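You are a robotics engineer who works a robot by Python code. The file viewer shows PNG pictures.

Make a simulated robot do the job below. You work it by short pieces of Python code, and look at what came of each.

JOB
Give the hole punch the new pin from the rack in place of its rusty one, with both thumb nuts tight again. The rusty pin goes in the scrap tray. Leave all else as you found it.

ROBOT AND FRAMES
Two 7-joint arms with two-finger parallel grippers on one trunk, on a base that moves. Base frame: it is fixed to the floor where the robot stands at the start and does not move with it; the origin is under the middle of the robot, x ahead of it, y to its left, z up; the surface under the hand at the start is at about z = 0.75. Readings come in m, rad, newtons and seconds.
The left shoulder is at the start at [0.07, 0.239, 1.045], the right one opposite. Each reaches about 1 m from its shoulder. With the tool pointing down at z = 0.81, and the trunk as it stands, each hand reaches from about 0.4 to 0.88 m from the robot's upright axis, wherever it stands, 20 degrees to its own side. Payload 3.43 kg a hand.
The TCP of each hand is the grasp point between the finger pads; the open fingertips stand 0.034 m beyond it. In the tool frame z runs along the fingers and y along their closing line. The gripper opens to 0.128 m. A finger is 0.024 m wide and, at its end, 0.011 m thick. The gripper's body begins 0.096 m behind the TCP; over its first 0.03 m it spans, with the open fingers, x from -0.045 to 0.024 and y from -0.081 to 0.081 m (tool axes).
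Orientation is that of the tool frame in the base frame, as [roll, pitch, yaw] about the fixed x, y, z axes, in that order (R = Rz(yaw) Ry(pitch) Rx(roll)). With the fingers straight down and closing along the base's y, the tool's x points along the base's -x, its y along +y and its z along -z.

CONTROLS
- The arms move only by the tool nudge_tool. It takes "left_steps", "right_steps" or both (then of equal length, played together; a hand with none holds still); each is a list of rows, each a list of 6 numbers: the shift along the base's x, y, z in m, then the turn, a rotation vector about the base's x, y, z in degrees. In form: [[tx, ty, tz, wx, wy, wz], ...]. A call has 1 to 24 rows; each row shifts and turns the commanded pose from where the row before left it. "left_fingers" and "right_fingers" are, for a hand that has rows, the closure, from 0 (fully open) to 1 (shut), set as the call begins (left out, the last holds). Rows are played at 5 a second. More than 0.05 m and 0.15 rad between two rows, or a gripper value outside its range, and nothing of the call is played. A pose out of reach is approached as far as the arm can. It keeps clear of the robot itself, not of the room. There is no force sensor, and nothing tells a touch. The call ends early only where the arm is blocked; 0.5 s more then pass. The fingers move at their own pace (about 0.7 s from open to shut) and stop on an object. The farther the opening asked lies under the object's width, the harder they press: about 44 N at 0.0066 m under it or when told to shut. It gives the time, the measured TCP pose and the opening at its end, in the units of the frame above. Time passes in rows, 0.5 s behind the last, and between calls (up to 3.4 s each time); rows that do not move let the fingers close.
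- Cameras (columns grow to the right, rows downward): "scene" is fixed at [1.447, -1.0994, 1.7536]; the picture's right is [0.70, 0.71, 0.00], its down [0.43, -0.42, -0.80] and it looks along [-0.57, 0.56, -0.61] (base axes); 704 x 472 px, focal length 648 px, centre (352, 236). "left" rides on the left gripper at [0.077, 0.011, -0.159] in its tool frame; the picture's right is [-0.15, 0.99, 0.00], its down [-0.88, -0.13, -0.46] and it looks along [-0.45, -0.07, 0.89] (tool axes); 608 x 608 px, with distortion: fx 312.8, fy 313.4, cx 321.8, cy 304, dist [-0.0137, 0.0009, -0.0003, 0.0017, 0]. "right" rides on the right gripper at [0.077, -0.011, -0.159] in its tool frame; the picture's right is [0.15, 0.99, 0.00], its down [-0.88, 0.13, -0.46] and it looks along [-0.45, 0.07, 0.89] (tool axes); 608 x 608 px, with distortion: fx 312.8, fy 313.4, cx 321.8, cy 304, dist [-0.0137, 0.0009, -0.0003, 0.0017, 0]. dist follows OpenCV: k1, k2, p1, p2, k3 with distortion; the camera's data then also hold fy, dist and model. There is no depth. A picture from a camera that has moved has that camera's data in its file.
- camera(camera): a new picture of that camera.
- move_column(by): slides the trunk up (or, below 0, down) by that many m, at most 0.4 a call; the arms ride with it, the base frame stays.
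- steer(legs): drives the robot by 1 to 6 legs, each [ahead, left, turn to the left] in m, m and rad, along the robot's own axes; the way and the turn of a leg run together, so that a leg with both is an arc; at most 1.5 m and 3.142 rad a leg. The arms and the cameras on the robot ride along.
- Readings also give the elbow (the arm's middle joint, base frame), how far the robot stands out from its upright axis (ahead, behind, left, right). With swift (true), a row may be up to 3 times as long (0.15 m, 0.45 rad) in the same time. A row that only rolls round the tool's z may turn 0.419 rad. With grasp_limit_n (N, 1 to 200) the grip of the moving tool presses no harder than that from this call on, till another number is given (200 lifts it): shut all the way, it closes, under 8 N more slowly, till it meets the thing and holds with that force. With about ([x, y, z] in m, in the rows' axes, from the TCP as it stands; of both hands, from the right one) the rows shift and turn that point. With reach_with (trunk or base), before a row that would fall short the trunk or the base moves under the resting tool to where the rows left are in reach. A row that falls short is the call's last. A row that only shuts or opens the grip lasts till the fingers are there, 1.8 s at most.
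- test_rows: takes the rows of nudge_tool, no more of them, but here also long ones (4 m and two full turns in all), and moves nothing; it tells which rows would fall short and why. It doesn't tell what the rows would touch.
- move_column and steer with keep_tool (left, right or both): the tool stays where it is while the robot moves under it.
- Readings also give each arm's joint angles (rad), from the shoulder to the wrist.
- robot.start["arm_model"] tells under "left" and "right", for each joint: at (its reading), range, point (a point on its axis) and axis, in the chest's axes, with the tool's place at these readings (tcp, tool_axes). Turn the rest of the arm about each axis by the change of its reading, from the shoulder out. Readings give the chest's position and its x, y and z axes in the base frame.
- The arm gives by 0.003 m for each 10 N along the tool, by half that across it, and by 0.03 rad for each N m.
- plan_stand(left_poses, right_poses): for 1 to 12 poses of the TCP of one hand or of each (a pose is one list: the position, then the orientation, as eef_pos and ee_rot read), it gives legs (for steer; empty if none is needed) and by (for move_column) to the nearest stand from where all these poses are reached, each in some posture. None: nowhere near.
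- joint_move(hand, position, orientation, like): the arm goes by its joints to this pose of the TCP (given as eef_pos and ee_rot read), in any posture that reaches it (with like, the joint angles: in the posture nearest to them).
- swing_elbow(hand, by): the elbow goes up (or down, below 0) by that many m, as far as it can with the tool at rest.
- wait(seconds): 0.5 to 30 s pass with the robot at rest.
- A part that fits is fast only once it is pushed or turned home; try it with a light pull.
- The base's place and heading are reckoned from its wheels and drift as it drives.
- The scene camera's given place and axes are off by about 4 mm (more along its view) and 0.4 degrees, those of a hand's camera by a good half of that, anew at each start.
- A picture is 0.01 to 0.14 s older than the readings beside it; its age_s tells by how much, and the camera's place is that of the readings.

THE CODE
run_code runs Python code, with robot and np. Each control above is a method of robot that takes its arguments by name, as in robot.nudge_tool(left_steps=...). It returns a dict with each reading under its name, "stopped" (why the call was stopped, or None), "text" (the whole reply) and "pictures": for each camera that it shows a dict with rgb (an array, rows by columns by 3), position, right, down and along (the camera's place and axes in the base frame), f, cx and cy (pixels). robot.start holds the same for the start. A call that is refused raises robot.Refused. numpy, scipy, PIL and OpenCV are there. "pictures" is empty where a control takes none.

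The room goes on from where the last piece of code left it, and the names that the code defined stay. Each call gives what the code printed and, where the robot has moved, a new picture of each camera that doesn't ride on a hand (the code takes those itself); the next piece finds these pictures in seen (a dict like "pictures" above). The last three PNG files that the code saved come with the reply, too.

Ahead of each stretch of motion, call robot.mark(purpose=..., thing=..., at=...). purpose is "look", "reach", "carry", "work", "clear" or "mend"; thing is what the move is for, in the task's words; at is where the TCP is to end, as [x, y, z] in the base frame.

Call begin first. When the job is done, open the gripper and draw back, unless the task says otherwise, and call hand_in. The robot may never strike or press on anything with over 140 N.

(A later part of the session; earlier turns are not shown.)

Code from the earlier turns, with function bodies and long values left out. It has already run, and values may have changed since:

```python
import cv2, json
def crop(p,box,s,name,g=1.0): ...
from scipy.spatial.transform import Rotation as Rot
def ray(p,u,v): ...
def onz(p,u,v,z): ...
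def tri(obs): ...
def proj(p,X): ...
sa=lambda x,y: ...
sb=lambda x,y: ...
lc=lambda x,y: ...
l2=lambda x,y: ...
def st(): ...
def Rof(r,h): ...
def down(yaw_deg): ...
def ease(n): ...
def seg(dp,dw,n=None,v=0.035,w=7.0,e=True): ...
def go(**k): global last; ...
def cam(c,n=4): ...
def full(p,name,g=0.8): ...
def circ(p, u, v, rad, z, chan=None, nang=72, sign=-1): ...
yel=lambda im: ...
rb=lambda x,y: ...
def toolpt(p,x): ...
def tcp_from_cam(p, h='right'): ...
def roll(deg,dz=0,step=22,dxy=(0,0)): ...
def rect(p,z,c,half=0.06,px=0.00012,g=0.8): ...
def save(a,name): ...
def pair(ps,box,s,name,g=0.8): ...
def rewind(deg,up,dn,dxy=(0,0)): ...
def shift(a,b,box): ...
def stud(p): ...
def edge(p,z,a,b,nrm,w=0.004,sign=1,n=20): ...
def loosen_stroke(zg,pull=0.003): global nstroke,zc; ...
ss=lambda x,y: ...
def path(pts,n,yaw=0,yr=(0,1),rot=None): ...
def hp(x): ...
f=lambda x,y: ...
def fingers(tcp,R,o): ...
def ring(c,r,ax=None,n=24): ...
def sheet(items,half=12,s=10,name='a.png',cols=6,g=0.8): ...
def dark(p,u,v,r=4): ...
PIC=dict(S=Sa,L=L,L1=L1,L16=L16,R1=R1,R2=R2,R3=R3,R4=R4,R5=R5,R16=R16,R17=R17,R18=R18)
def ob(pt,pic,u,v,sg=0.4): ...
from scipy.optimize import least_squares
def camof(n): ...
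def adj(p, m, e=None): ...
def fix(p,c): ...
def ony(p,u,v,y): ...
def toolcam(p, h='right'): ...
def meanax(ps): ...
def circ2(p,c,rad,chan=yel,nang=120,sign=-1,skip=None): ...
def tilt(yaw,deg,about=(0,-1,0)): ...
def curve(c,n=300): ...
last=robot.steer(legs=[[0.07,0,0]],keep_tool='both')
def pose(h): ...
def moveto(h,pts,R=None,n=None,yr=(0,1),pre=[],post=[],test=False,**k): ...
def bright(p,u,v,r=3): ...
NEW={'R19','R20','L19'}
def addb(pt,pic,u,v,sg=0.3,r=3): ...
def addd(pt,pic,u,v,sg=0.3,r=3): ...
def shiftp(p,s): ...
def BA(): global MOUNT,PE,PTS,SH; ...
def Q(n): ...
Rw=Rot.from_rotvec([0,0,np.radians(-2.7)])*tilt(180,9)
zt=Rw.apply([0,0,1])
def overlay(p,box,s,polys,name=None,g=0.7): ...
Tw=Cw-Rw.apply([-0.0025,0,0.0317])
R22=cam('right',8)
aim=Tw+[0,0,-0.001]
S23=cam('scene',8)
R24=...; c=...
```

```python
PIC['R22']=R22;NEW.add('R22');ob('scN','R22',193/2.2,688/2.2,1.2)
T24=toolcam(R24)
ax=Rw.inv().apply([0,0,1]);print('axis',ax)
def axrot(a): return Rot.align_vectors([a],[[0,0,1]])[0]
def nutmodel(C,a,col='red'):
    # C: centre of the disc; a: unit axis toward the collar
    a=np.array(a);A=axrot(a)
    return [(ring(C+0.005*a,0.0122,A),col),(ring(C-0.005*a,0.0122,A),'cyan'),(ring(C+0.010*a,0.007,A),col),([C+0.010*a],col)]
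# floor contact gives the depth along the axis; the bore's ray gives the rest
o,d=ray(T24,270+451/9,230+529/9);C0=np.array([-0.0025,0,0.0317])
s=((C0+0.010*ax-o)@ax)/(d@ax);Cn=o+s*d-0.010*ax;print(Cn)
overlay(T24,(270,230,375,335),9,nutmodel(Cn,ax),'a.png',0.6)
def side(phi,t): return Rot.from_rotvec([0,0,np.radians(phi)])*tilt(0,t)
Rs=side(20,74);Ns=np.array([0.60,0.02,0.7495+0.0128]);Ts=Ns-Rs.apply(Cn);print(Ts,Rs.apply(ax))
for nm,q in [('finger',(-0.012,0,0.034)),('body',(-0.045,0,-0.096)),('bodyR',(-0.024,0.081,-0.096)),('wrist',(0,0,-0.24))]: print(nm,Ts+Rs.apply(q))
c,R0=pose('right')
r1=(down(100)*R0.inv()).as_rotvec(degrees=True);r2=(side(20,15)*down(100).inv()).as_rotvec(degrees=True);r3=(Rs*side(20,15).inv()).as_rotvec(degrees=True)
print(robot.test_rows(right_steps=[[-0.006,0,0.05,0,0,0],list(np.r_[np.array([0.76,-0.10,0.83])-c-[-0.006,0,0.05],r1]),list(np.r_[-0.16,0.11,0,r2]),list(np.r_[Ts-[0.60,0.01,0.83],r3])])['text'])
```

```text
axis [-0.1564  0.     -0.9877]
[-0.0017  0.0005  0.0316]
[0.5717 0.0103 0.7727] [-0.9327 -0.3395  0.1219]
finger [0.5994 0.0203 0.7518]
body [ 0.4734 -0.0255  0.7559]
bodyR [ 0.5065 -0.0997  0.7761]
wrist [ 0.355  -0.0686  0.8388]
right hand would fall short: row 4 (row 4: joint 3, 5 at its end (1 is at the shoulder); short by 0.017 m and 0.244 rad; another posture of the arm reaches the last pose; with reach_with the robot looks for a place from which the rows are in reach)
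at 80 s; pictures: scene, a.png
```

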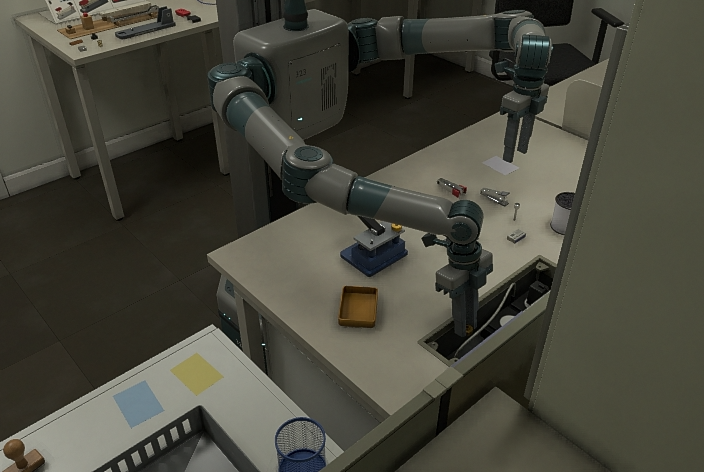

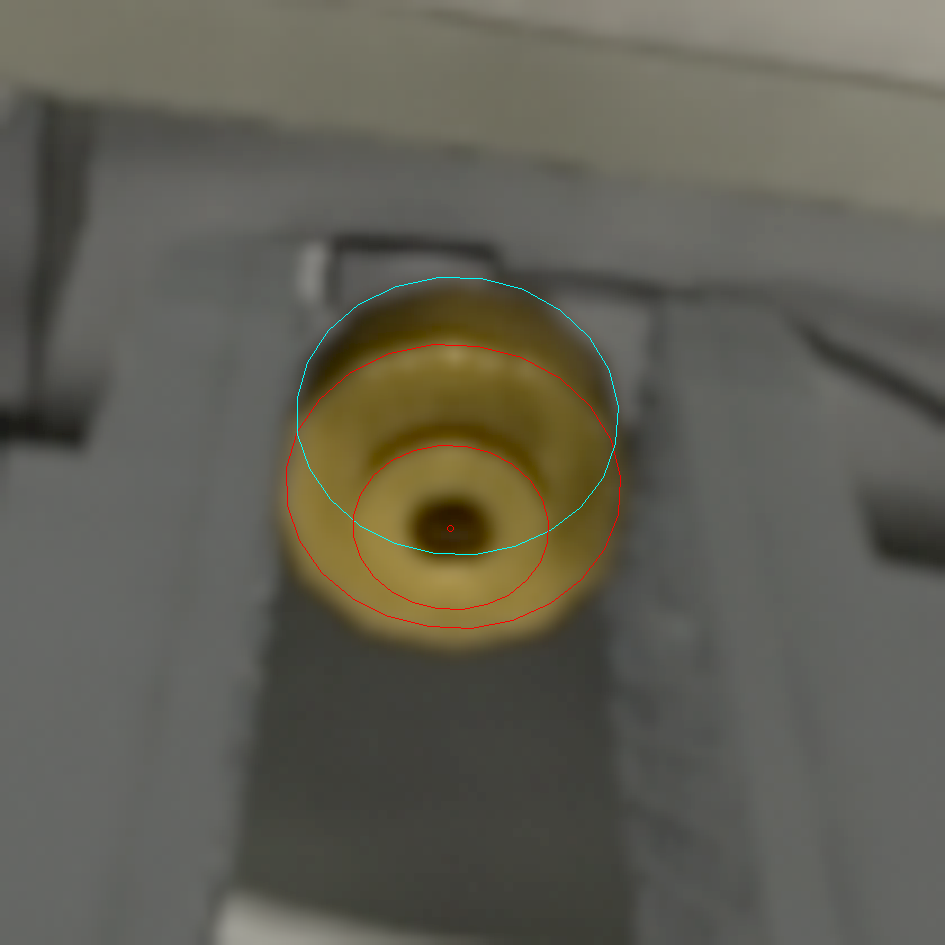

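```python
q=Q('R16')
V=np.array([onz(q,90+x/7,50+y/7,PTS['nL'][2]) for x,y in [(170,460),(208,297),(323,200),(480,193),(635,280),(765,620),(720,757),(612,845),(462,850),(325,772),(218,630)]])
A=np.c_[2*V[:,:2],np.ones(len(V))];s=np.linalg.lstsq(A,(V[:,:2]**2).sum(1),rcond=None)[0];print('centre',s[:2],'R',np.sqrt(s[2]+s[0]**2+s[1]**2),np.degrees(np.arctan2(V[:,1]-s[1],V[:,0]-s[0])).round(0))
for h in (0.008,0.009,0.010): print(h,(proj(q,V[5]-[0,0,h])[0]-[90,50])*7,(proj(q,V[6]-[0,0,h])[0]-[90,50])*7)
R24=cam('right',24)
im=R24['rgb'][250:310,292:350].astype(float);y=yel(im);y=(y-y.min())/(y.max()-y.min())
g=im.mean(2);g=(g-g.min())/(g.max()-g.min())
save(np.hstack([cv2.resize((k*255).astype(np.uint8),None,fx=12,fy=12,interpolation=cv2.INTER_CUBIC) for k in (y,g)]),'a.png')
crop(cam('scene',12),(450,312,485,347),24,'b.png',0.6)
```

```text
centre [ 0.6411 -0.1541] R 0.013002474800000326 [-177.  152.  122.   93.   63.    2.  -26.  -57.  -88. -117. -148.]
0.008 [824.4126 623.136 ] [781.0066 750.9375]
0.009 [831.2766 623.4995] [788.0683 750.2372]
0.01 [838.0259 623.8573] [795.0149 749.5486]
at 80 s; pictures: a.png, b.png
```

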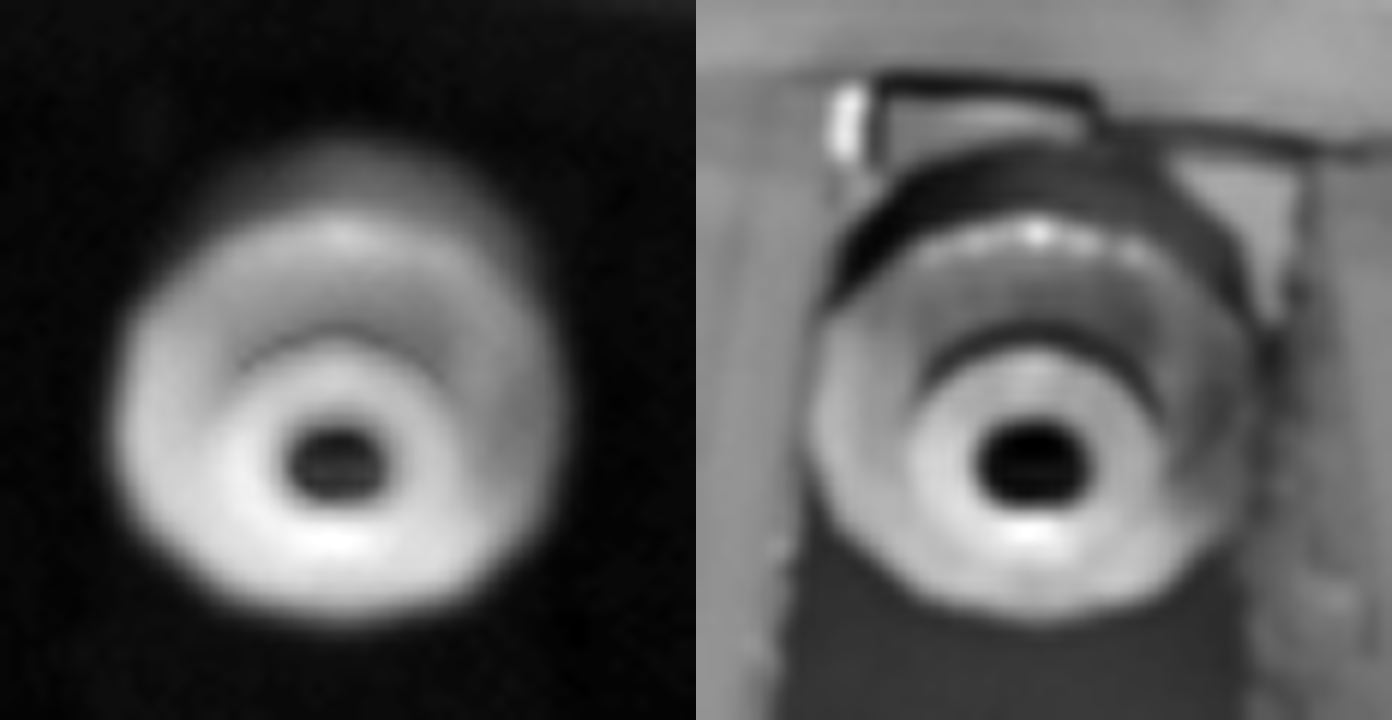

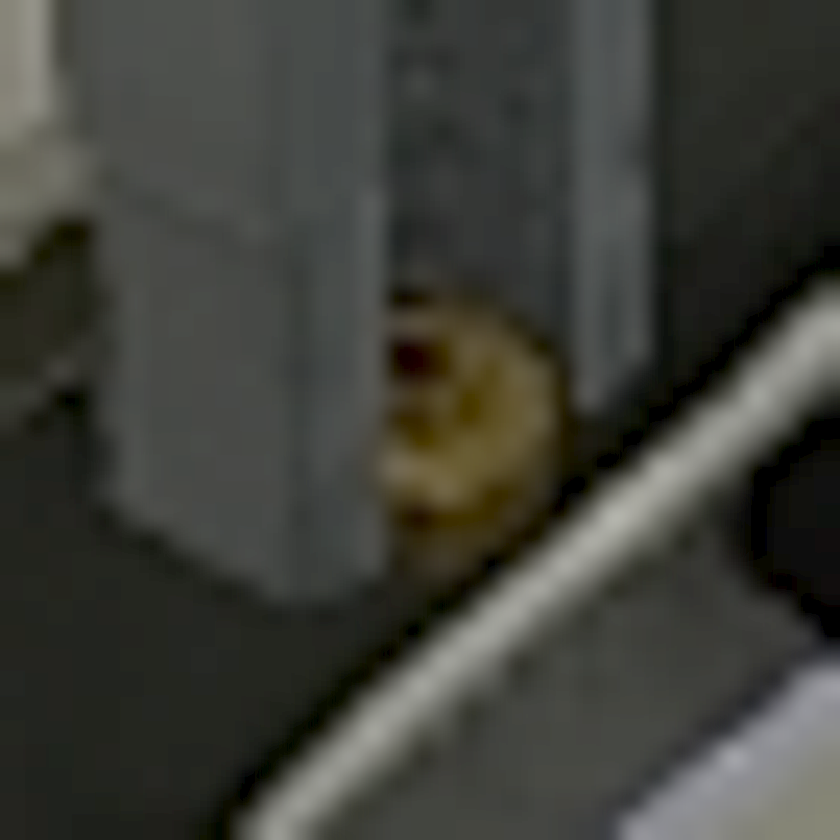

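```python
c,R0=pose('right')
def rv(a,b): return (b*a.inv()).as_rotvec(degrees=True)
def chain(c,R0,ps):
    rows=[]
    for p,R in ps:
        rows.append(list(map(float,np.r_[np.array(p)-c,rv(R0,R)])));c=np.array(p);R0=R
    return rows
for phi,N in [(35,(0.63,0.06)),(45,(0.60,0.08)),(60,(0.57,0.08)),(75,(0.52,0.10)),(90,(0.47,0.10))]:
    Rs=side(phi,75);Ts=np.r_[N,0.7623]-Rs.apply(Cn)
    rows=chain(c,R0,[(c+[-0.006,0,0.05],R0),([0.76,-0.10,0.83],down(110)),(np.r_[N,0.83],side(phi,15)),(Ts+[0,0,0.02],Rs),(Ts,Rs),(np.r_[N,0.81],side(phi,-10)),(np.r_[N,0.785],side(phi,-10))])
    print(phi,robot.test_rows(right_steps=rows)['text'][:200])
```

```text
35 right hand would fall short: row 4, 5, 6 (row 4: joint 5 at its end (1 is at the shoulder); short by 0.014 m and 0.314 rad; another posture of the arm reaches the last pose; with reach_with the robot 
45 every row is in reach
60 every row is in reach
75 every row is in reach
90 every row is in reach
at 80 s; pictures: scene
```

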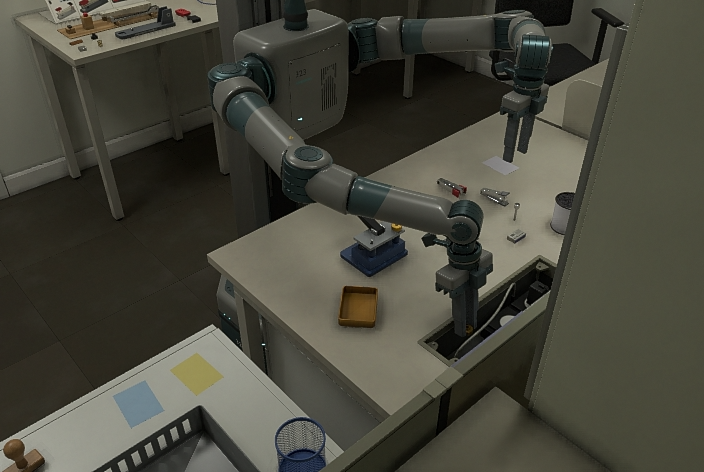

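```python
PHI=70;N=np.array([0.53,0.09])
robot.mark(purpose='mend',thing='dropped thumb nut',at=[0.525,0.075,0.82])
pre=[[-0.002,0,0.012,0,0,0],[-0.003,0,0.018,0,0,0]]
moveto('right',[[0.885,-0.21,0.825],[0.77,-0.115,0.832],[0.655,-0.035,0.832],[0.525,0.075,0.82]],side(PHI,20),n=22,pre=pre,yr=(0.15,1))
R25=cam('right',8);pair([R24,R25],(280,240,365,320),8,'a.png',0.7);print(last['right_elbow'])
```

```text
t 85.7 stopped None
right [0.5243 0.0732 0.8192] [-3.131 -0.346  1.221] 0.0242 [ 1.569  0.302 -1.559  2.152 -1.772  1.299  0.653]
[0.5556, -0.3352, 1.0428]
at 86 s; pictures: scene, a.png
```

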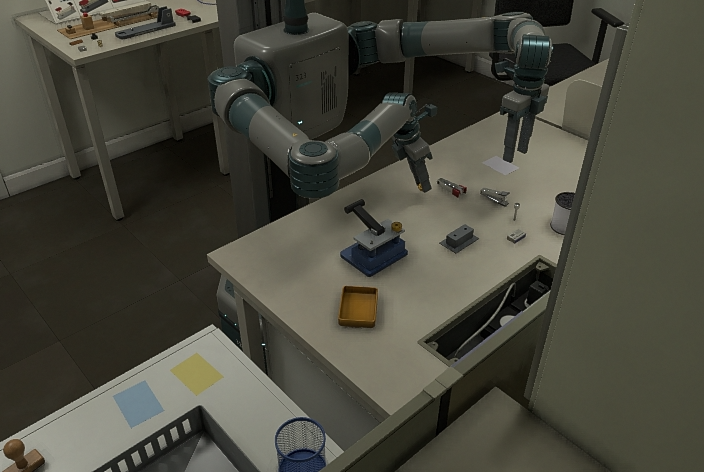

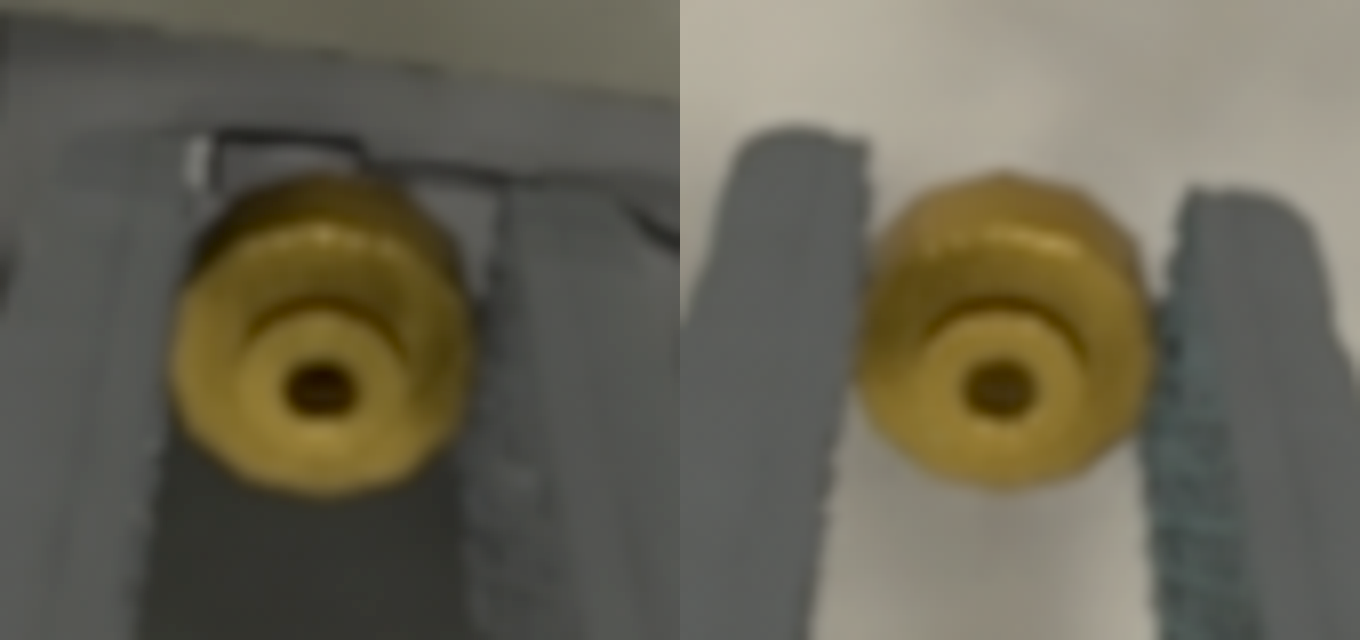

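```python
PHI=60;N=np.array([0.54,0.09]);Rs=side(PHI,75);Ns=np.r_[N,0.7495+0.013];Ts=Ns-Rs.apply(Cn)
print(Ts,Rs.apply(ax))
robot.mark(purpose='mend',thing='dropped thumb nut',at=list(Ts))
moveto('right',Ts+[0,0,0.012],Rs,n=12,test=True)
moveto('right',Ts+[0,0,0.012],Rs,n=12,post=[[0]*6])
R26=cam('right',8);S26=cam('scene',8);full(R26,'a.png');crop(S26,(310,120,470,260),8,'b.png',0.7);print(last['right_elbow'],pose('right')[0])
```

```text
[0.5245 0.0642 0.7723] [-0.4973 -0.8613  0.1045]
every row is in reach
t 88.5 stopped stopped in row 12 (right hand): the arm was blocked; the commanded pose is now the measured one
right [0.5288 0.0675 0.7961] [ 3.081 -1.163  1.128] 0.0242 [ 0.908  0.6   -1.375  2.417 -2.847  0.904  0.782]
[0.4343, -0.4556, 0.8223] [0.5287 0.0673 0.7965]
at 88 s; pictures: scene, a.png, b.png
```

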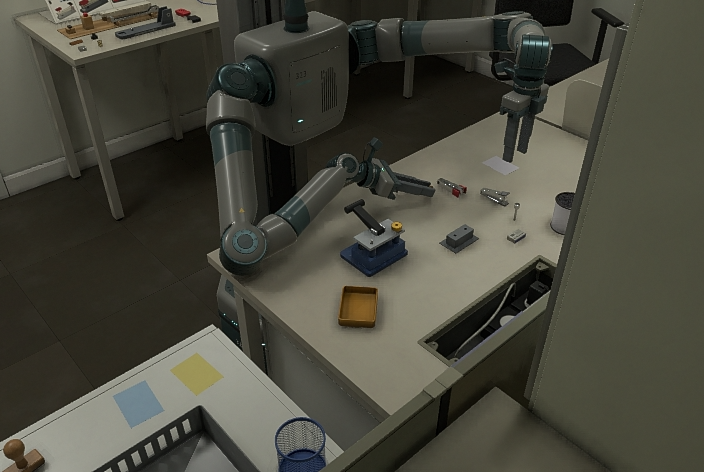

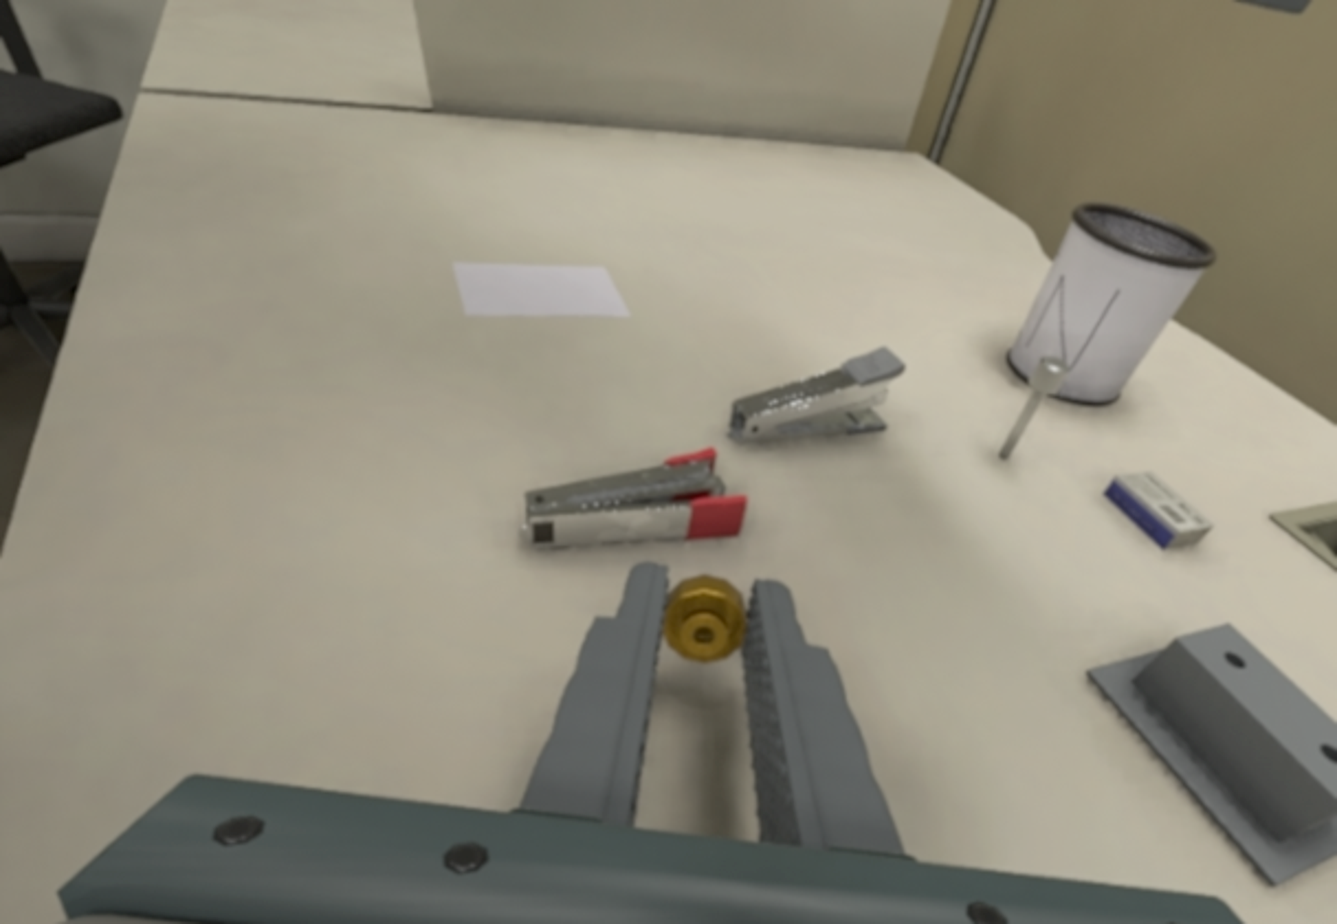

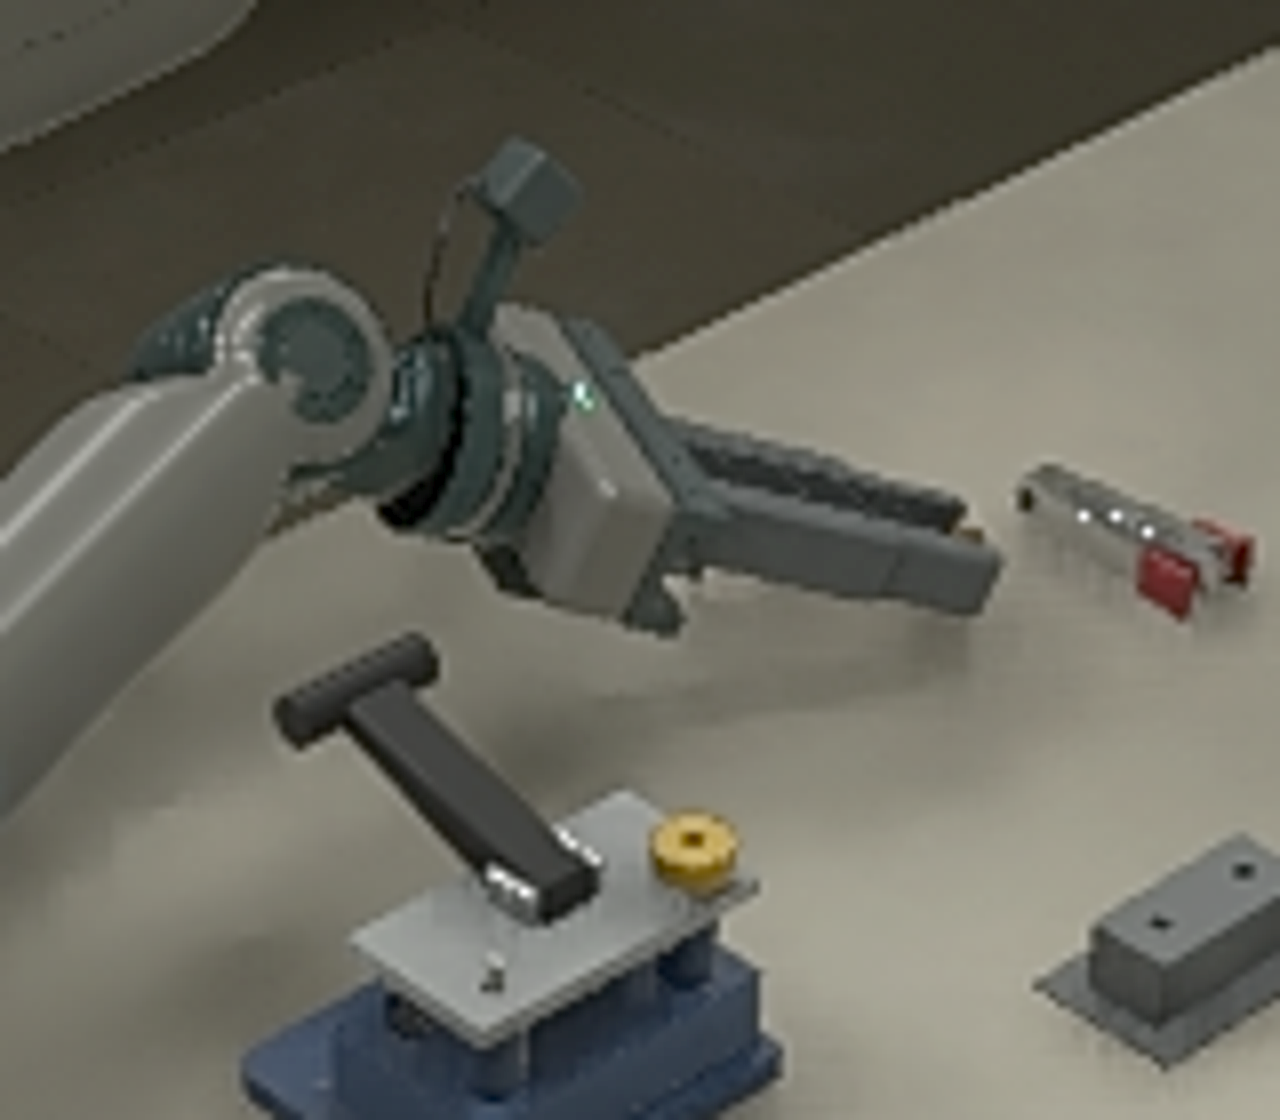

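```python
AM=robot.start['arm_model']
def fk(h,q,chest=None):
    m=AM[h];R=np.eye(3);t=np.zeros(3);pts=[]
    for i in range(7):
        p=np.array(m['point'][i]);a=np.array(m['axis'][i]);a=a/np.linalg.norm(a)
        pts.append(R@p+t)
        Ri=Rot.from_rotvec(a*(q[i]-m['at'][i])).as_matrix()
        t=R@(p-Ri@p)+t;R=R@Ri
    C=np.array(last['chest axes']).T;c=np.array(last['chest position']) if chest is None else chest
    return C@(R@np.array(m['tcp'])+t)+c,Rot.from_matrix(C@R@np.array(m['tool_axes']).T),np.array(pts)@C.T+c
p,R,pts=fk('right',last['right_joint angles']);print(p,last['right_eef_pos'],R.as_euler('xyz'),pts[3],pts[5],last['chest position'])
def ik(h,T,R,ez,q0,dz=0):
    ch=np.array(last['chest position'])+[0,0,dz]
    def res(q):
        p,Rr,pts=fk(h,q,ch);return np.r_[p-T,0.2*(Rr*R.inv()).as_rotvec(),0.3*(pts[3][2]-ez)]
    s=least_squares(res,q0);return s.x,np.abs(s.fun).max(),fk(h,s.x,ch)[2]
q0=np.array(last['right_joint angles'])
for dz in (0,0.1,0.2):
  for phi,Nn in [(60,(0.54,0.09)),(75,(0.52,0.10)),(90,(0.47,0.11))]:
    Rs=side(phi,75);Ts=np.r_[Nn,0.7625]-Rs.apply(Cn);q=q0
    for ez in (0.84,0.88,0.94):
        q,e,pts=ik('right',Ts,Rs,ez,q,dz);print(dz,phi,ez,q.round(2),round(e,4),pts[3].round(2),pts[5].round(2))
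```

```text
[0.5256 0.0685 0.7985] [0.5288, 0.0675, 0.7961] [ 3.0702 -1.1641  1.1404] [ 0.4322 -0.4516  0.822 ] [ 0.4201 -0.121   0.8915] [0.0695, 0.0026, 1.0434]
0 60 0.84 [ 0.97  0.65 -1.63  2.36 -3.33  0.72  1.2 ] 0.0 [ 0.43 -0.47  0.84] [ 0.41 -0.13  0.83]
0 60 0.88 [ 1.12  0.63 -1.81  2.36 -3.47  0.76  1.41] 0.0 [ 0.46 -0.46  0.88] [ 0.41 -0.13  0.83]
0 60 0.94 [ 1.33  0.57 -2.06  2.36 -3.63  0.85  1.7 ] 0.0 [ 0.5  -0.44  0.94] [ 0.41 -0.13  0.83]
0 75 0.84 [ 0.94  0.69 -1.51  2.27 -2.84  0.38  0.7 ] 0.0 [ 0.42 -0.49  0.84] [ 0.45 -0.15  0.83]
0 75 0.88 [ 1.09  0.69 -1.7   2.27 -3.18  0.36  1.1 ] 0.0 [ 0.44 -0.48  0.88] [ 0.45 -0.15  0.83]
0 75 0.94 [ 1.31  0.64 -1.97  2.27 -3.65  0.42  1.65] 0.0 [ 0.48 -0.47  0.94] [ 0.45 -0.15  0.83]
0 90 0.84 [ 0.94  0.69 -1.49  2.23 -1.94  0.3  -0.21] 0.0 [ 0.42 -0.48  0.84] [ 0.47 -0.15  0.83]
0 90 0.88 [ 1.09  0.69 -1.67  2.23 -2.19  0.17  0.08] 0.0 [ 0.45 -0.48  0.88] [ 0.47 -0.15  0.83]
0 90 0.94 [ 1.31  0.64 -1.95  2.23 -3.75  0.12  1.7 ] 0.0 [ 0.48 -0.47  0.94] [ 0.47 -0.15  0.83]
0.1 60 0.84 [ 0.56  0.63 -1.37  2.15 -3.3   0.48  0.87] 0.0 [ 0.34 -0.46  0.84] [ 0.41 -0.13  0.83]
0.1 60 0.88 [ 0.75  0.64 -1.61  2.15 -3.57  0.53  1.25] 0.0 [ 0.38 -0.47  0.88] [ 0.41 -0.13  0.83]
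0.1 60 0.94 [ 1.02  0.6  -1.94  2.15 -3.82  0.68  1.65] 0.0 [ 0.44 -0.45  0.94] [ 0.41 -0.13  0.83]
0.1 75 0.84 [ 0.54  0.63 -1.24  2.07 -2.31  0.32 -0.12] 0.0 [ 0.33 -0.47  0.84] [ 0.45 -0.15  0.83]
0.1 75 0.88 [ 0.72  0.66 -1.48  2.07 -2.81  0.21  0.46] 0.0 [ 0.37 -0.47  0.88] [ 0.45 -0.15  0.83]
0.1 75 0.94 [ 0.99  0.65 -1.82  2.07 -3.81  0.26  1.59] 0.0 [ 0.43 -0.47  0.94] [ 0.45 -0.15  0.83]
0.1 90 0.84 [ 0.56  0.62 -1.22  2.03 -4.75 -0.46  2.31] 0.0 [ 0.34 -0.46  0.84] [ 0.47 -0.15  0.83]
0.1 90 0.88 [ 0.73  0.65 -1.45  2.03 -4.68 -0.28  2.31] 0.0 [ 0.38 -0.47  0.88] [ 0.47 -0.15  0.83]
0.1 90 0.94 [ 0.99  0.64 -1.79  2.03 -3.89 -0.03  1.62] 0.0 [ 0.43 -0.47  0.94] [ 0.47 -0.15  0.83]
0.2 60 0.84 [ 0.04  0.38 -0.77  1.89 -2.26  0.4  -0.6 ] 0.0 [ 0.17 -0.37  0.84] [ 0.41 -0.13  0.83]
0.2 60 0.88 [ 0.28  0.53 -1.14  1.89 -3.03  0.22  0.37] 0.0 [ 0.25 -0.43  0.88] [ 0.41 -0.13  0.83]
0.2 60 0.94 [ 0.62  0.59 -1.61  1.89 -4.    0.38  1.57] 0.0 [ 0.35 -0.45  0.94] [ 0.41 -0.13  0.83]
0.2 75 0.84 [ 0.08  0.36 -0.69  1.82 -4.92 -0.66  2.05] 0.0 [ 0.19 -0.37  0.84] [ 0.45 -0.15  0.83]
0.2 75 0.88 [ 0.29  0.52 -1.04  1.82 -4.83 -0.36  2.16] 0.0 [ 0.26 -0.42  0.88] [ 0.45 -0.15  0.83]
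0.2 75 0.94 [ 0.6   0.6  -1.49  1.82 -5.01 -0.02  2.54] 0.0 [ 0.35 -0.45  0.94] [ 0.45 -0.15  0.83]
0.2 90 0.84 [ 0.11  0.34 -0.68  1.78 -4.77 -0.91  1.88] 0.0 [ 0.21 -0.36  0.84] [ 0.47 -0.15  0.83]
0.2 90 0.88 [ 0.31  0.5  -1.02  1.78 -4.57 -0.61  1.86] 0.0 [ 0.27 -0.42  0.88] [ 0.47 -0.15  0.83]
0.2 90 0.94 [ 0.61  0.59 -1.46  1.78 -4.11 -0.3   1.58] 0.0 [ 0.35 -0.45  0.94] [ 0.47 -0.15  0.83]
at 88 s; pictures: none, as the robot has not moved
```

```python
def ik5(h,T,R,q5,q0,dz=0):
    ch=np.array(last['chest position'])+[0,0,dz]
    def res(q):
        p,Rr,pts=fk(h,q,ch);return np.r_[p-T,0.2*(Rr*R.inv()).as_rotvec(),0.1*(q[4]-q5)]
    s=least_squares(res,q0);return s.x,np.abs(s.fun).max(),fk(h,s.x,ch)[2]
c,R0=pose('right');q=q0
for dz in (0,0.05,0.1,0.15,0.2,0.22):
    q,e,pts=ik5('right',c,R0,-2.85,q,dz);print(dz,q.round(2),round(e,4),pts[3].round(3))
qq=q
for phi in (60,65):
  for t in (65,70,75):
    Rs=side(phi,t);Ts=np.r_[0.54,0.095,0.7625]-Rs.apply(Cn)
    q,e,pts=ik5('right',Ts,Rs,-2.85,qq,0.22);print(phi,t,q.round(2),round(e,4),pts[3].round(3),pts[5].round(3))
```

```text
0 [ 0.92  0.61 -1.39  2.41 -2.85  0.89  0.8 ] 0.0 [ 0.433 -0.454  0.826]
0.05 [ 0.7   0.59 -1.27  2.33 -2.85  0.82  0.6 ] 0.0 [ 0.382 -0.449  0.816]
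0.1 [ 0.54  0.57 -1.19  2.24 -2.85  0.73  0.44] 0.0 [ 0.339 -0.444  0.829]
0.15 [ 0.43  0.56 -1.16  2.13 -2.85  0.62  0.33] 0.0 [ 0.306 -0.437  0.856]
0.2 [ 0.36  0.54 -1.15  2.01 -2.85  0.5   0.25] 0.0 [ 0.284 -0.43   0.892]
0.22 [ 0.34  0.53 -1.15  1.96 -2.85  0.45  0.23] 0.0 [ 0.277 -0.426  0.907]
60 65 [ 0.3   0.5  -1.13  1.93 -2.85  0.47  0.21] 0.0 [ 0.265 -0.415  0.897] [ 0.419 -0.114  0.877]
60 70 [ 0.26  0.5  -1.1   1.88 -2.85  0.33  0.17] 0.0 [ 0.25  -0.415  0.892] [ 0.414 -0.122  0.856]
60 75 [ 0.23  0.5  -1.09  1.83 -2.85  0.19  0.15] 0.0 [ 0.24  -0.415  0.889] [ 0.411 -0.128  0.833]
65 65 [ 0.48  0.55 -1.32  1.9  -2.85  0.38  0.34] 0.0 [ 0.317 -0.435  0.931] [ 0.437 -0.124  0.877]
65 70 [ 0.42  0.55 -1.27  1.85 -2.85  0.24  0.29] 0.0 [ 0.298 -0.435  0.921] [ 0.434 -0.132  0.856]
65 75 [ 0.37  0.55 -1.25  1.8  -2.85  0.11  0.25] 0.0 [ 0.285 -0.433  0.914] [ 0.431 -0.139  0.833]
at 88 s; pictures: none, as the robot has not moved
```

```python
robot.mark(purpose='mend',thing='dropped thumb nut',at=[0.529,0.067,0.836])
last=robot.move_column(by=0.04,keep_tool='left');print(last['stopped'],last['right_elbow'],last['right_eef_pos'])
last=robot.move_column(by=0.18,keep_tool='both');print(last['text'])
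```

```text
None [0.4354, -0.4544, 0.8605] [0.5306, 0.0666, 0.8351]
time: 93.0
left_eef_pos: [0.728, 0.1806, 0.9609]
left_ee_rot: [3.138, -0.004, -3.14]
left_opening: 0.0518
left_joint angles: [1.477, 0.569, -1.593, 1.559, 1.489, -1.497, 0.993]
left_elbow: [0.5155, 0.4436, 1.2303]
right_eef_pos: [0.53, 0.0651, 0.8364]
right_ee_rot: [3.087, -1.165, 1.123]
right_opening: 0.0242
right_joint angles: [0.386, 0.546, -1.157, 2.07, -2.868, 0.555, 0.295]
right_elbow: [0.2914, -0.438, 0.9183]
trunk travel left (down, up): [-0.745, 0.195]
robot x, y, heading: [0.0654, 0.0036, -0.001]
stands out: [0.715, 0.299, 0.517, 0.515]
chest position: [0.0717, -0.0001, 1.2646]
chest axes: [[1.0, -0.0001, -0.0037], [0.0001, 1.0, -0.0002], [0.0037, 0.0002, 1.0]]
at 93 s; pictures: scene
```

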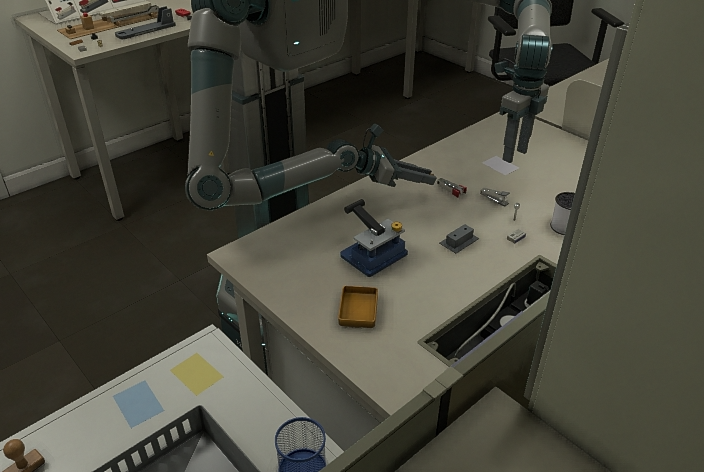

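```python
PHI=63;N=np.array([0.54,0.093]);Rs=side(PHI,75);Ns=np.r_[N,0.7495+0.013];Ts=Ns-Rs.apply(Cn)
robot.mark(purpose='mend',thing='dropped thumb nut',at=list(Ts))
moveto('right',Ts+[0,0,0.006],Rs,n=9,test=True)
moveto('right',Ts+[0,0,0.006],Rs,n=9,post=[[0]*6],yr=(0,0.7))
R26=cam('right',8);S26=cam('scene',8);crop(R26,(260,230,385,360),8,'a.png');crop(S26,(340,140,470,230),10,'b.png',0.7);print(last['right_elbow'],pose('right')[0],Ts)
c,R0=pose('right')
for nm,q in [('nut',Cn),('finger',(-0.012,0,0.034)),('body',(-0.045,0,-0.096)),('wrist',(0,0,-0.24))]: print(nm,c+R0.apply(q))
print(R0.apply(ax),R0.apply([0,1,0]))
```

```text
every row is in reach
t 95.3 stopped None
right [0.5267 0.0678 0.7782] [-3.139 -1.309  1.095] 0.0242 [ 0.264  0.515 -1.114  1.843 -2.642  0.187 -0.042]
[0.2507, -0.4256, 0.894] [0.526  0.0676 0.7777] [0.5259 0.0665 0.7723]
nut [0.5402 0.0941 0.7679]
finger [0.5396 0.0941 0.7573]
body [ 0.4784 -0.0253  0.7591]
wrist [ 0.4204 -0.1388  0.8398]
[-0.4533 -0.8852  0.1045] [ 0.8901 -0.4558 -0.0007]
at 95 s; pictures: scene, a.png, b.png
```

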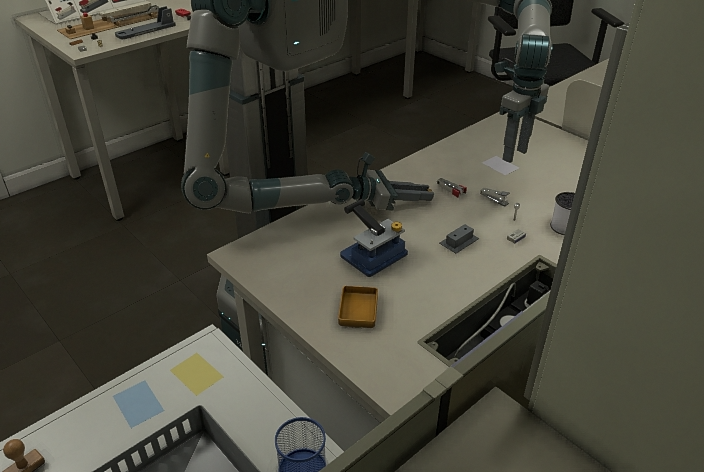

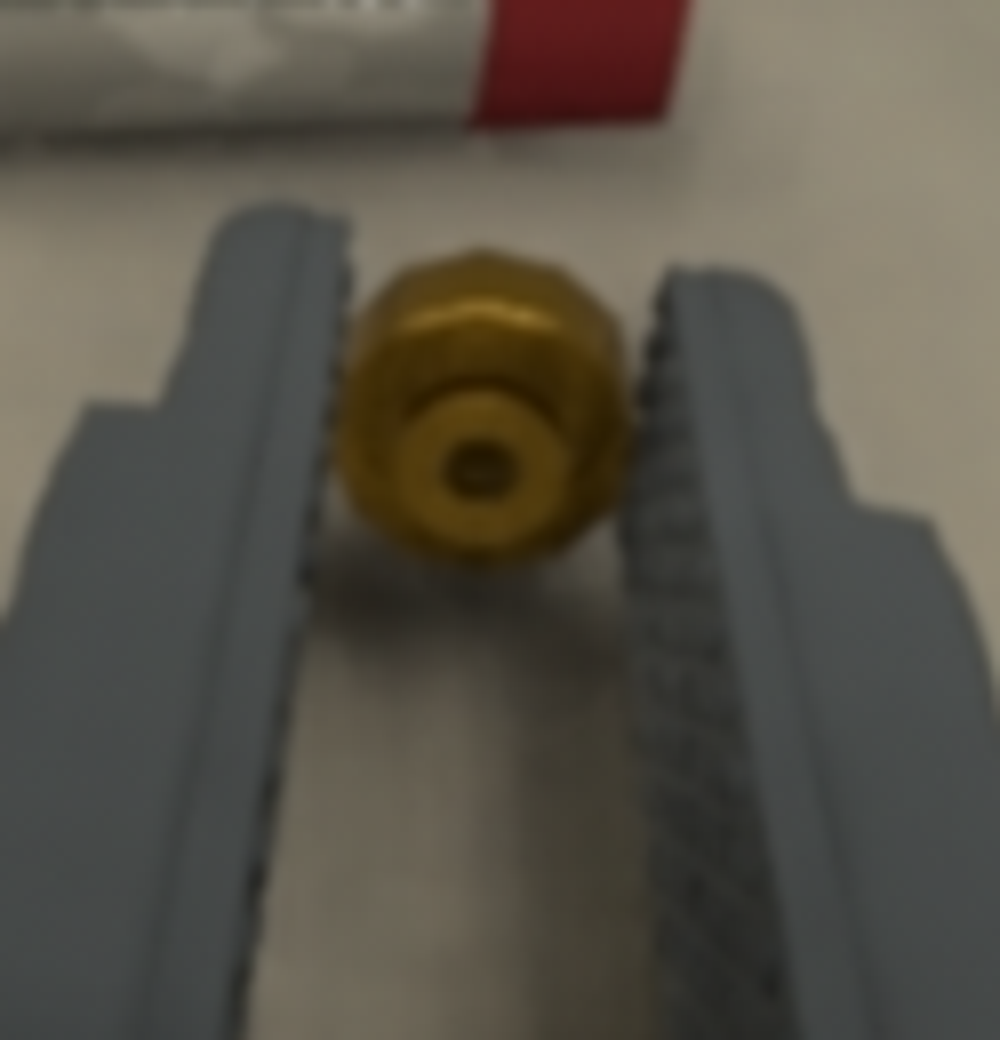

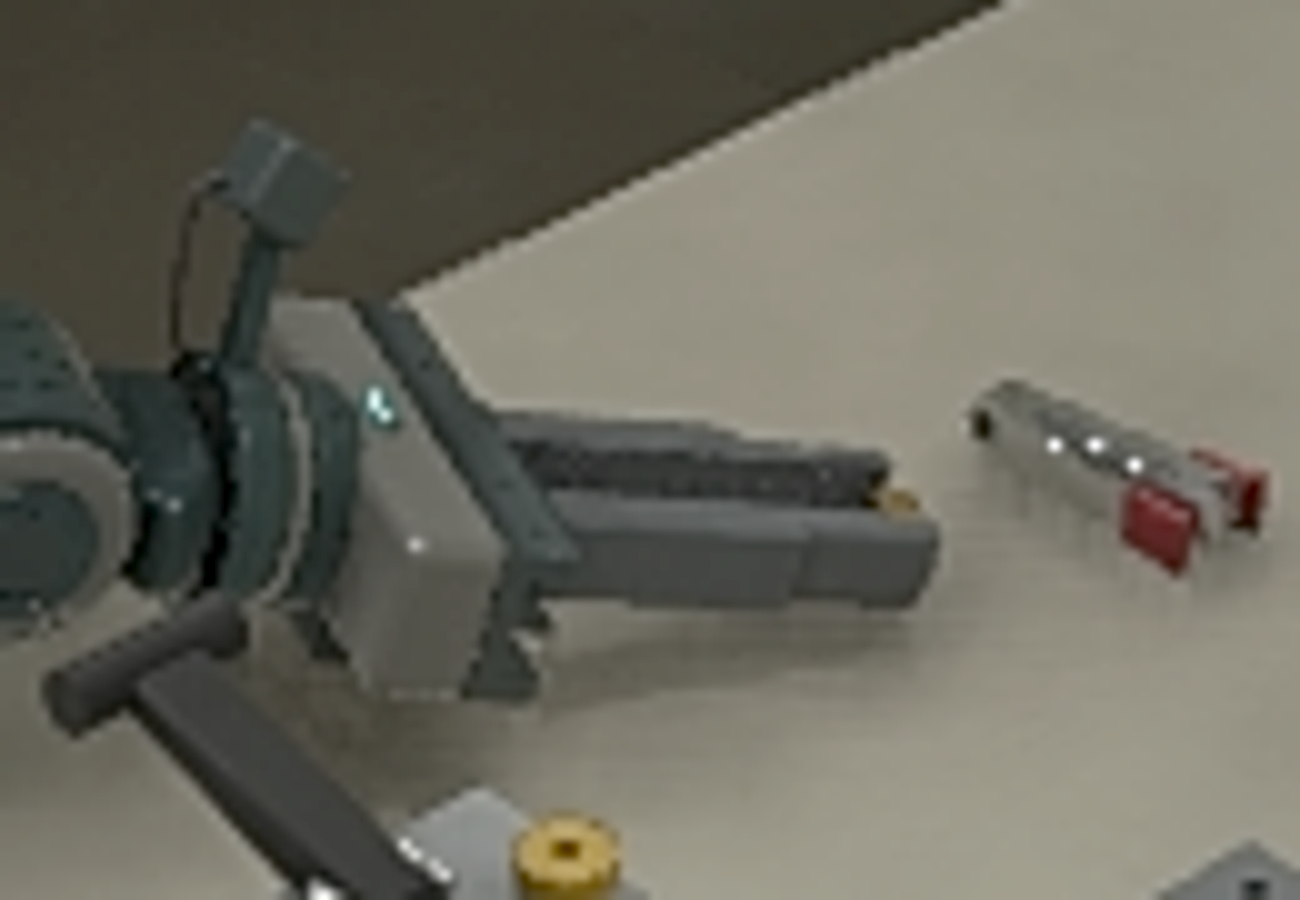

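```python
go(right_steps=seg([0,0,-0.007],[0,0,0],4)+[[0]*6,[0]*6])
R27=cam('right',8);c,R0=pose('right');print(c,'cmd z about 0.7709',c+R0.apply(Cn))
pair([R26,R27],(275,240,370,345),7,'a.png',0.7)
```

```text
t 96.6 stopped None
right [0.5256 0.0666 0.7744] [-3.137 -1.315  1.094] 0.0242 [ 0.244  0.506 -1.087  1.826 -2.505  0.18  -0.195]
[0.5259 0.0667 0.7738] cmd z about 0.7709 [0.54   0.0933 0.7641]
at 97 s; pictures: scene, a.png
```

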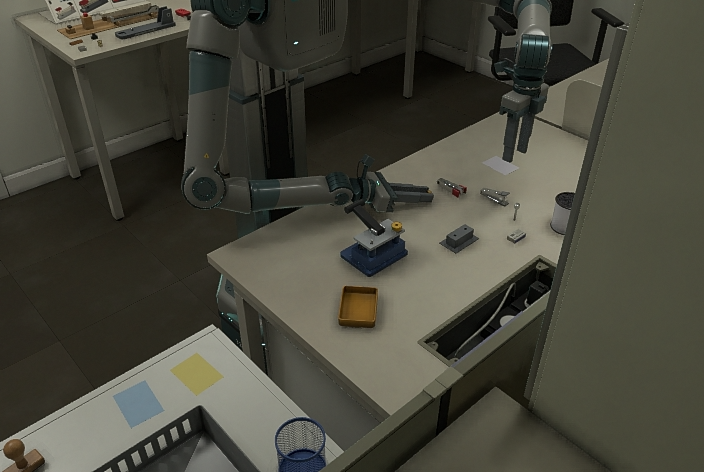

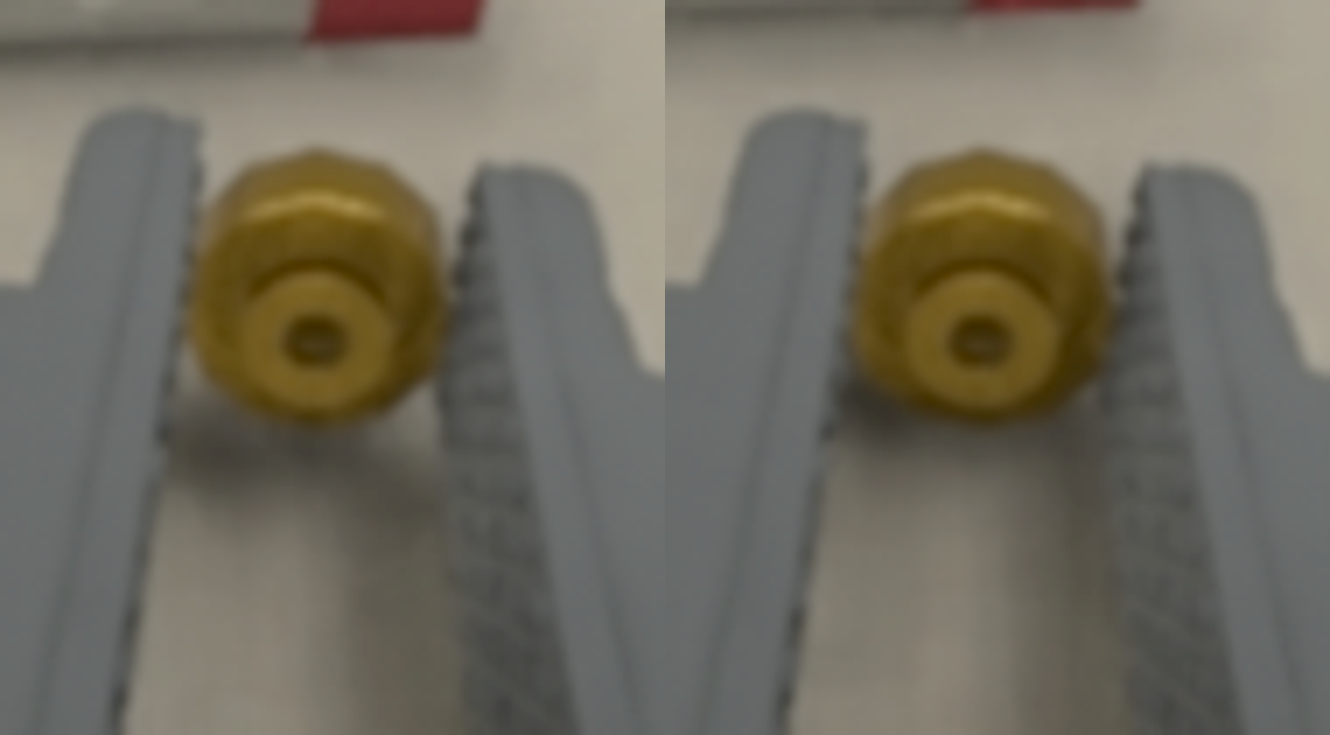

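```python
go(right_steps=[[0,0,0.0022,0,0,0]])
go(right_steps=[[0]*6,[0]*6,[0]*6],right_fingers=0.73)
R28=cam('right',8)
pair([R27,R28],(275,240,370,345),7,'a.png',0.7)
```

```text
t 98.0 stopped None
right [0.5271 0.0663 0.7754] [-3.139 -1.306  1.095] 0.0242 [ 0.237  0.503 -1.077  1.834 -2.512  0.197 -0.194]
t 98.8 stopped None
right [0.5274 0.0664 0.7756] [-3.136 -1.306  1.092] 0.0345 [ 0.239  0.503 -1.075  1.834 -2.51   0.199 -0.195]
at 99 s; pictures: scene, a.png
```

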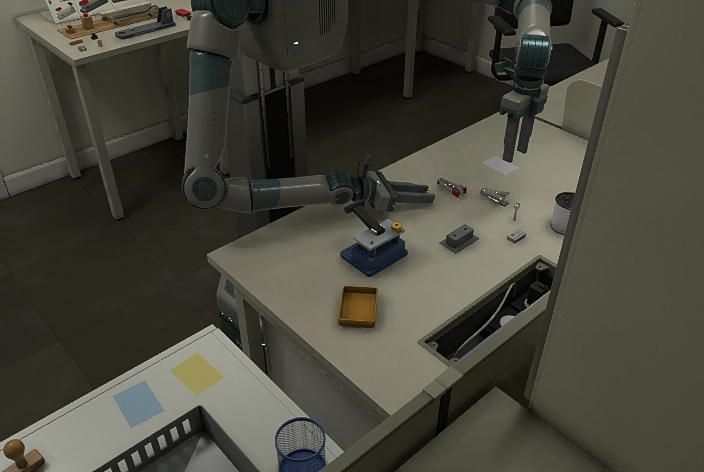

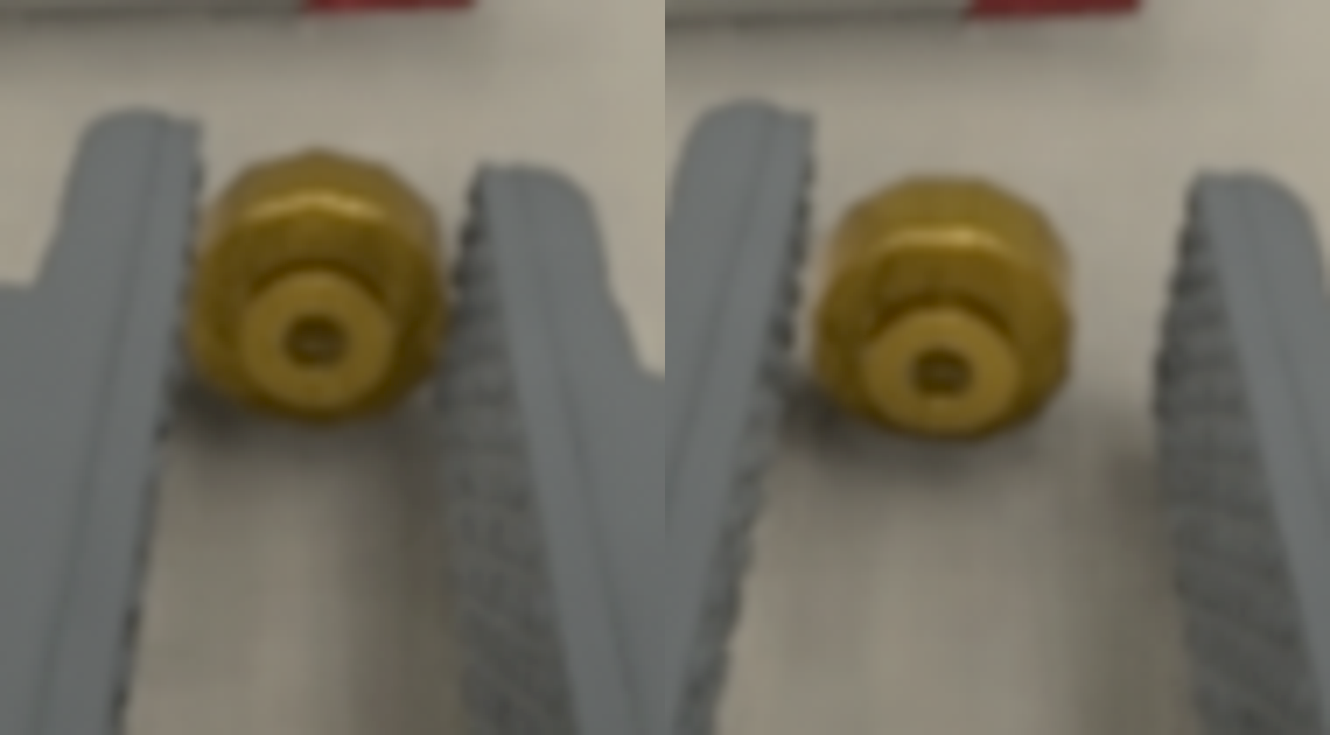

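```python
Q28=fix(R28,'right')
u=np.array([np.cos(np.radians(PHI)),np.sin(np.radians(PHI)),0])
Nst=onz(Q28,275+(941-665)/7,240+373/7,0.7635)+0.0105*u;print('standing nut',Nst)
def poserows(h,ps):
    c,R0=pose(h);rows=chain(c,R0,ps)
    assert max(np.linalg.norm(r[3:]) for r in rows)<8.59 and max(np.linalg.norm(r[:3]) for r in rows)<0.05,rows
    return rows
c,R0=pose('right');C1=R0.inv().apply(Nst-c);print(C1)
C2=np.array([-0.0058,0,0.0264]);ps=[];n=12
for i in range(1,n+1):
    s=i/n;Rr=side(PHI,75+(-12-75)*s);Ct=C1+(C2-C1)*s
    ps.append((Nst+[0,0,0.010*min(1,s*3)]-Rr.apply(Ct),Rr))
rows=[[0]*6]+poserows('right',ps)
print(robot.test_rows(right_steps=rows)['text'])
robot.mark(purpose='mend',thing='dropped thumb nut',at=list(Nst-Rr.apply(C2)))
go(right_steps=rows+[[0]*6],right_fingers=0.64)
R29=cam('right',8);crop(R29,(260,215,385,340),8,'a.png',0.7);print(last['right_elbow'])
```

```text
standing nut [0.5381 0.0937 0.7635]
[-0.0038 -0.0027  0.0311]
every row is in reach
t 102.3 stopped None
right [0.5414 0.1046 0.7975] [-3.141  0.203  1.097] 0.0463 [ 0.899 -0.065 -1.349  1.457 -2.217  1.904  0.307]
[0.4764, -0.1824, 1.0037]
at 102 s; pictures: scene, a.png
```

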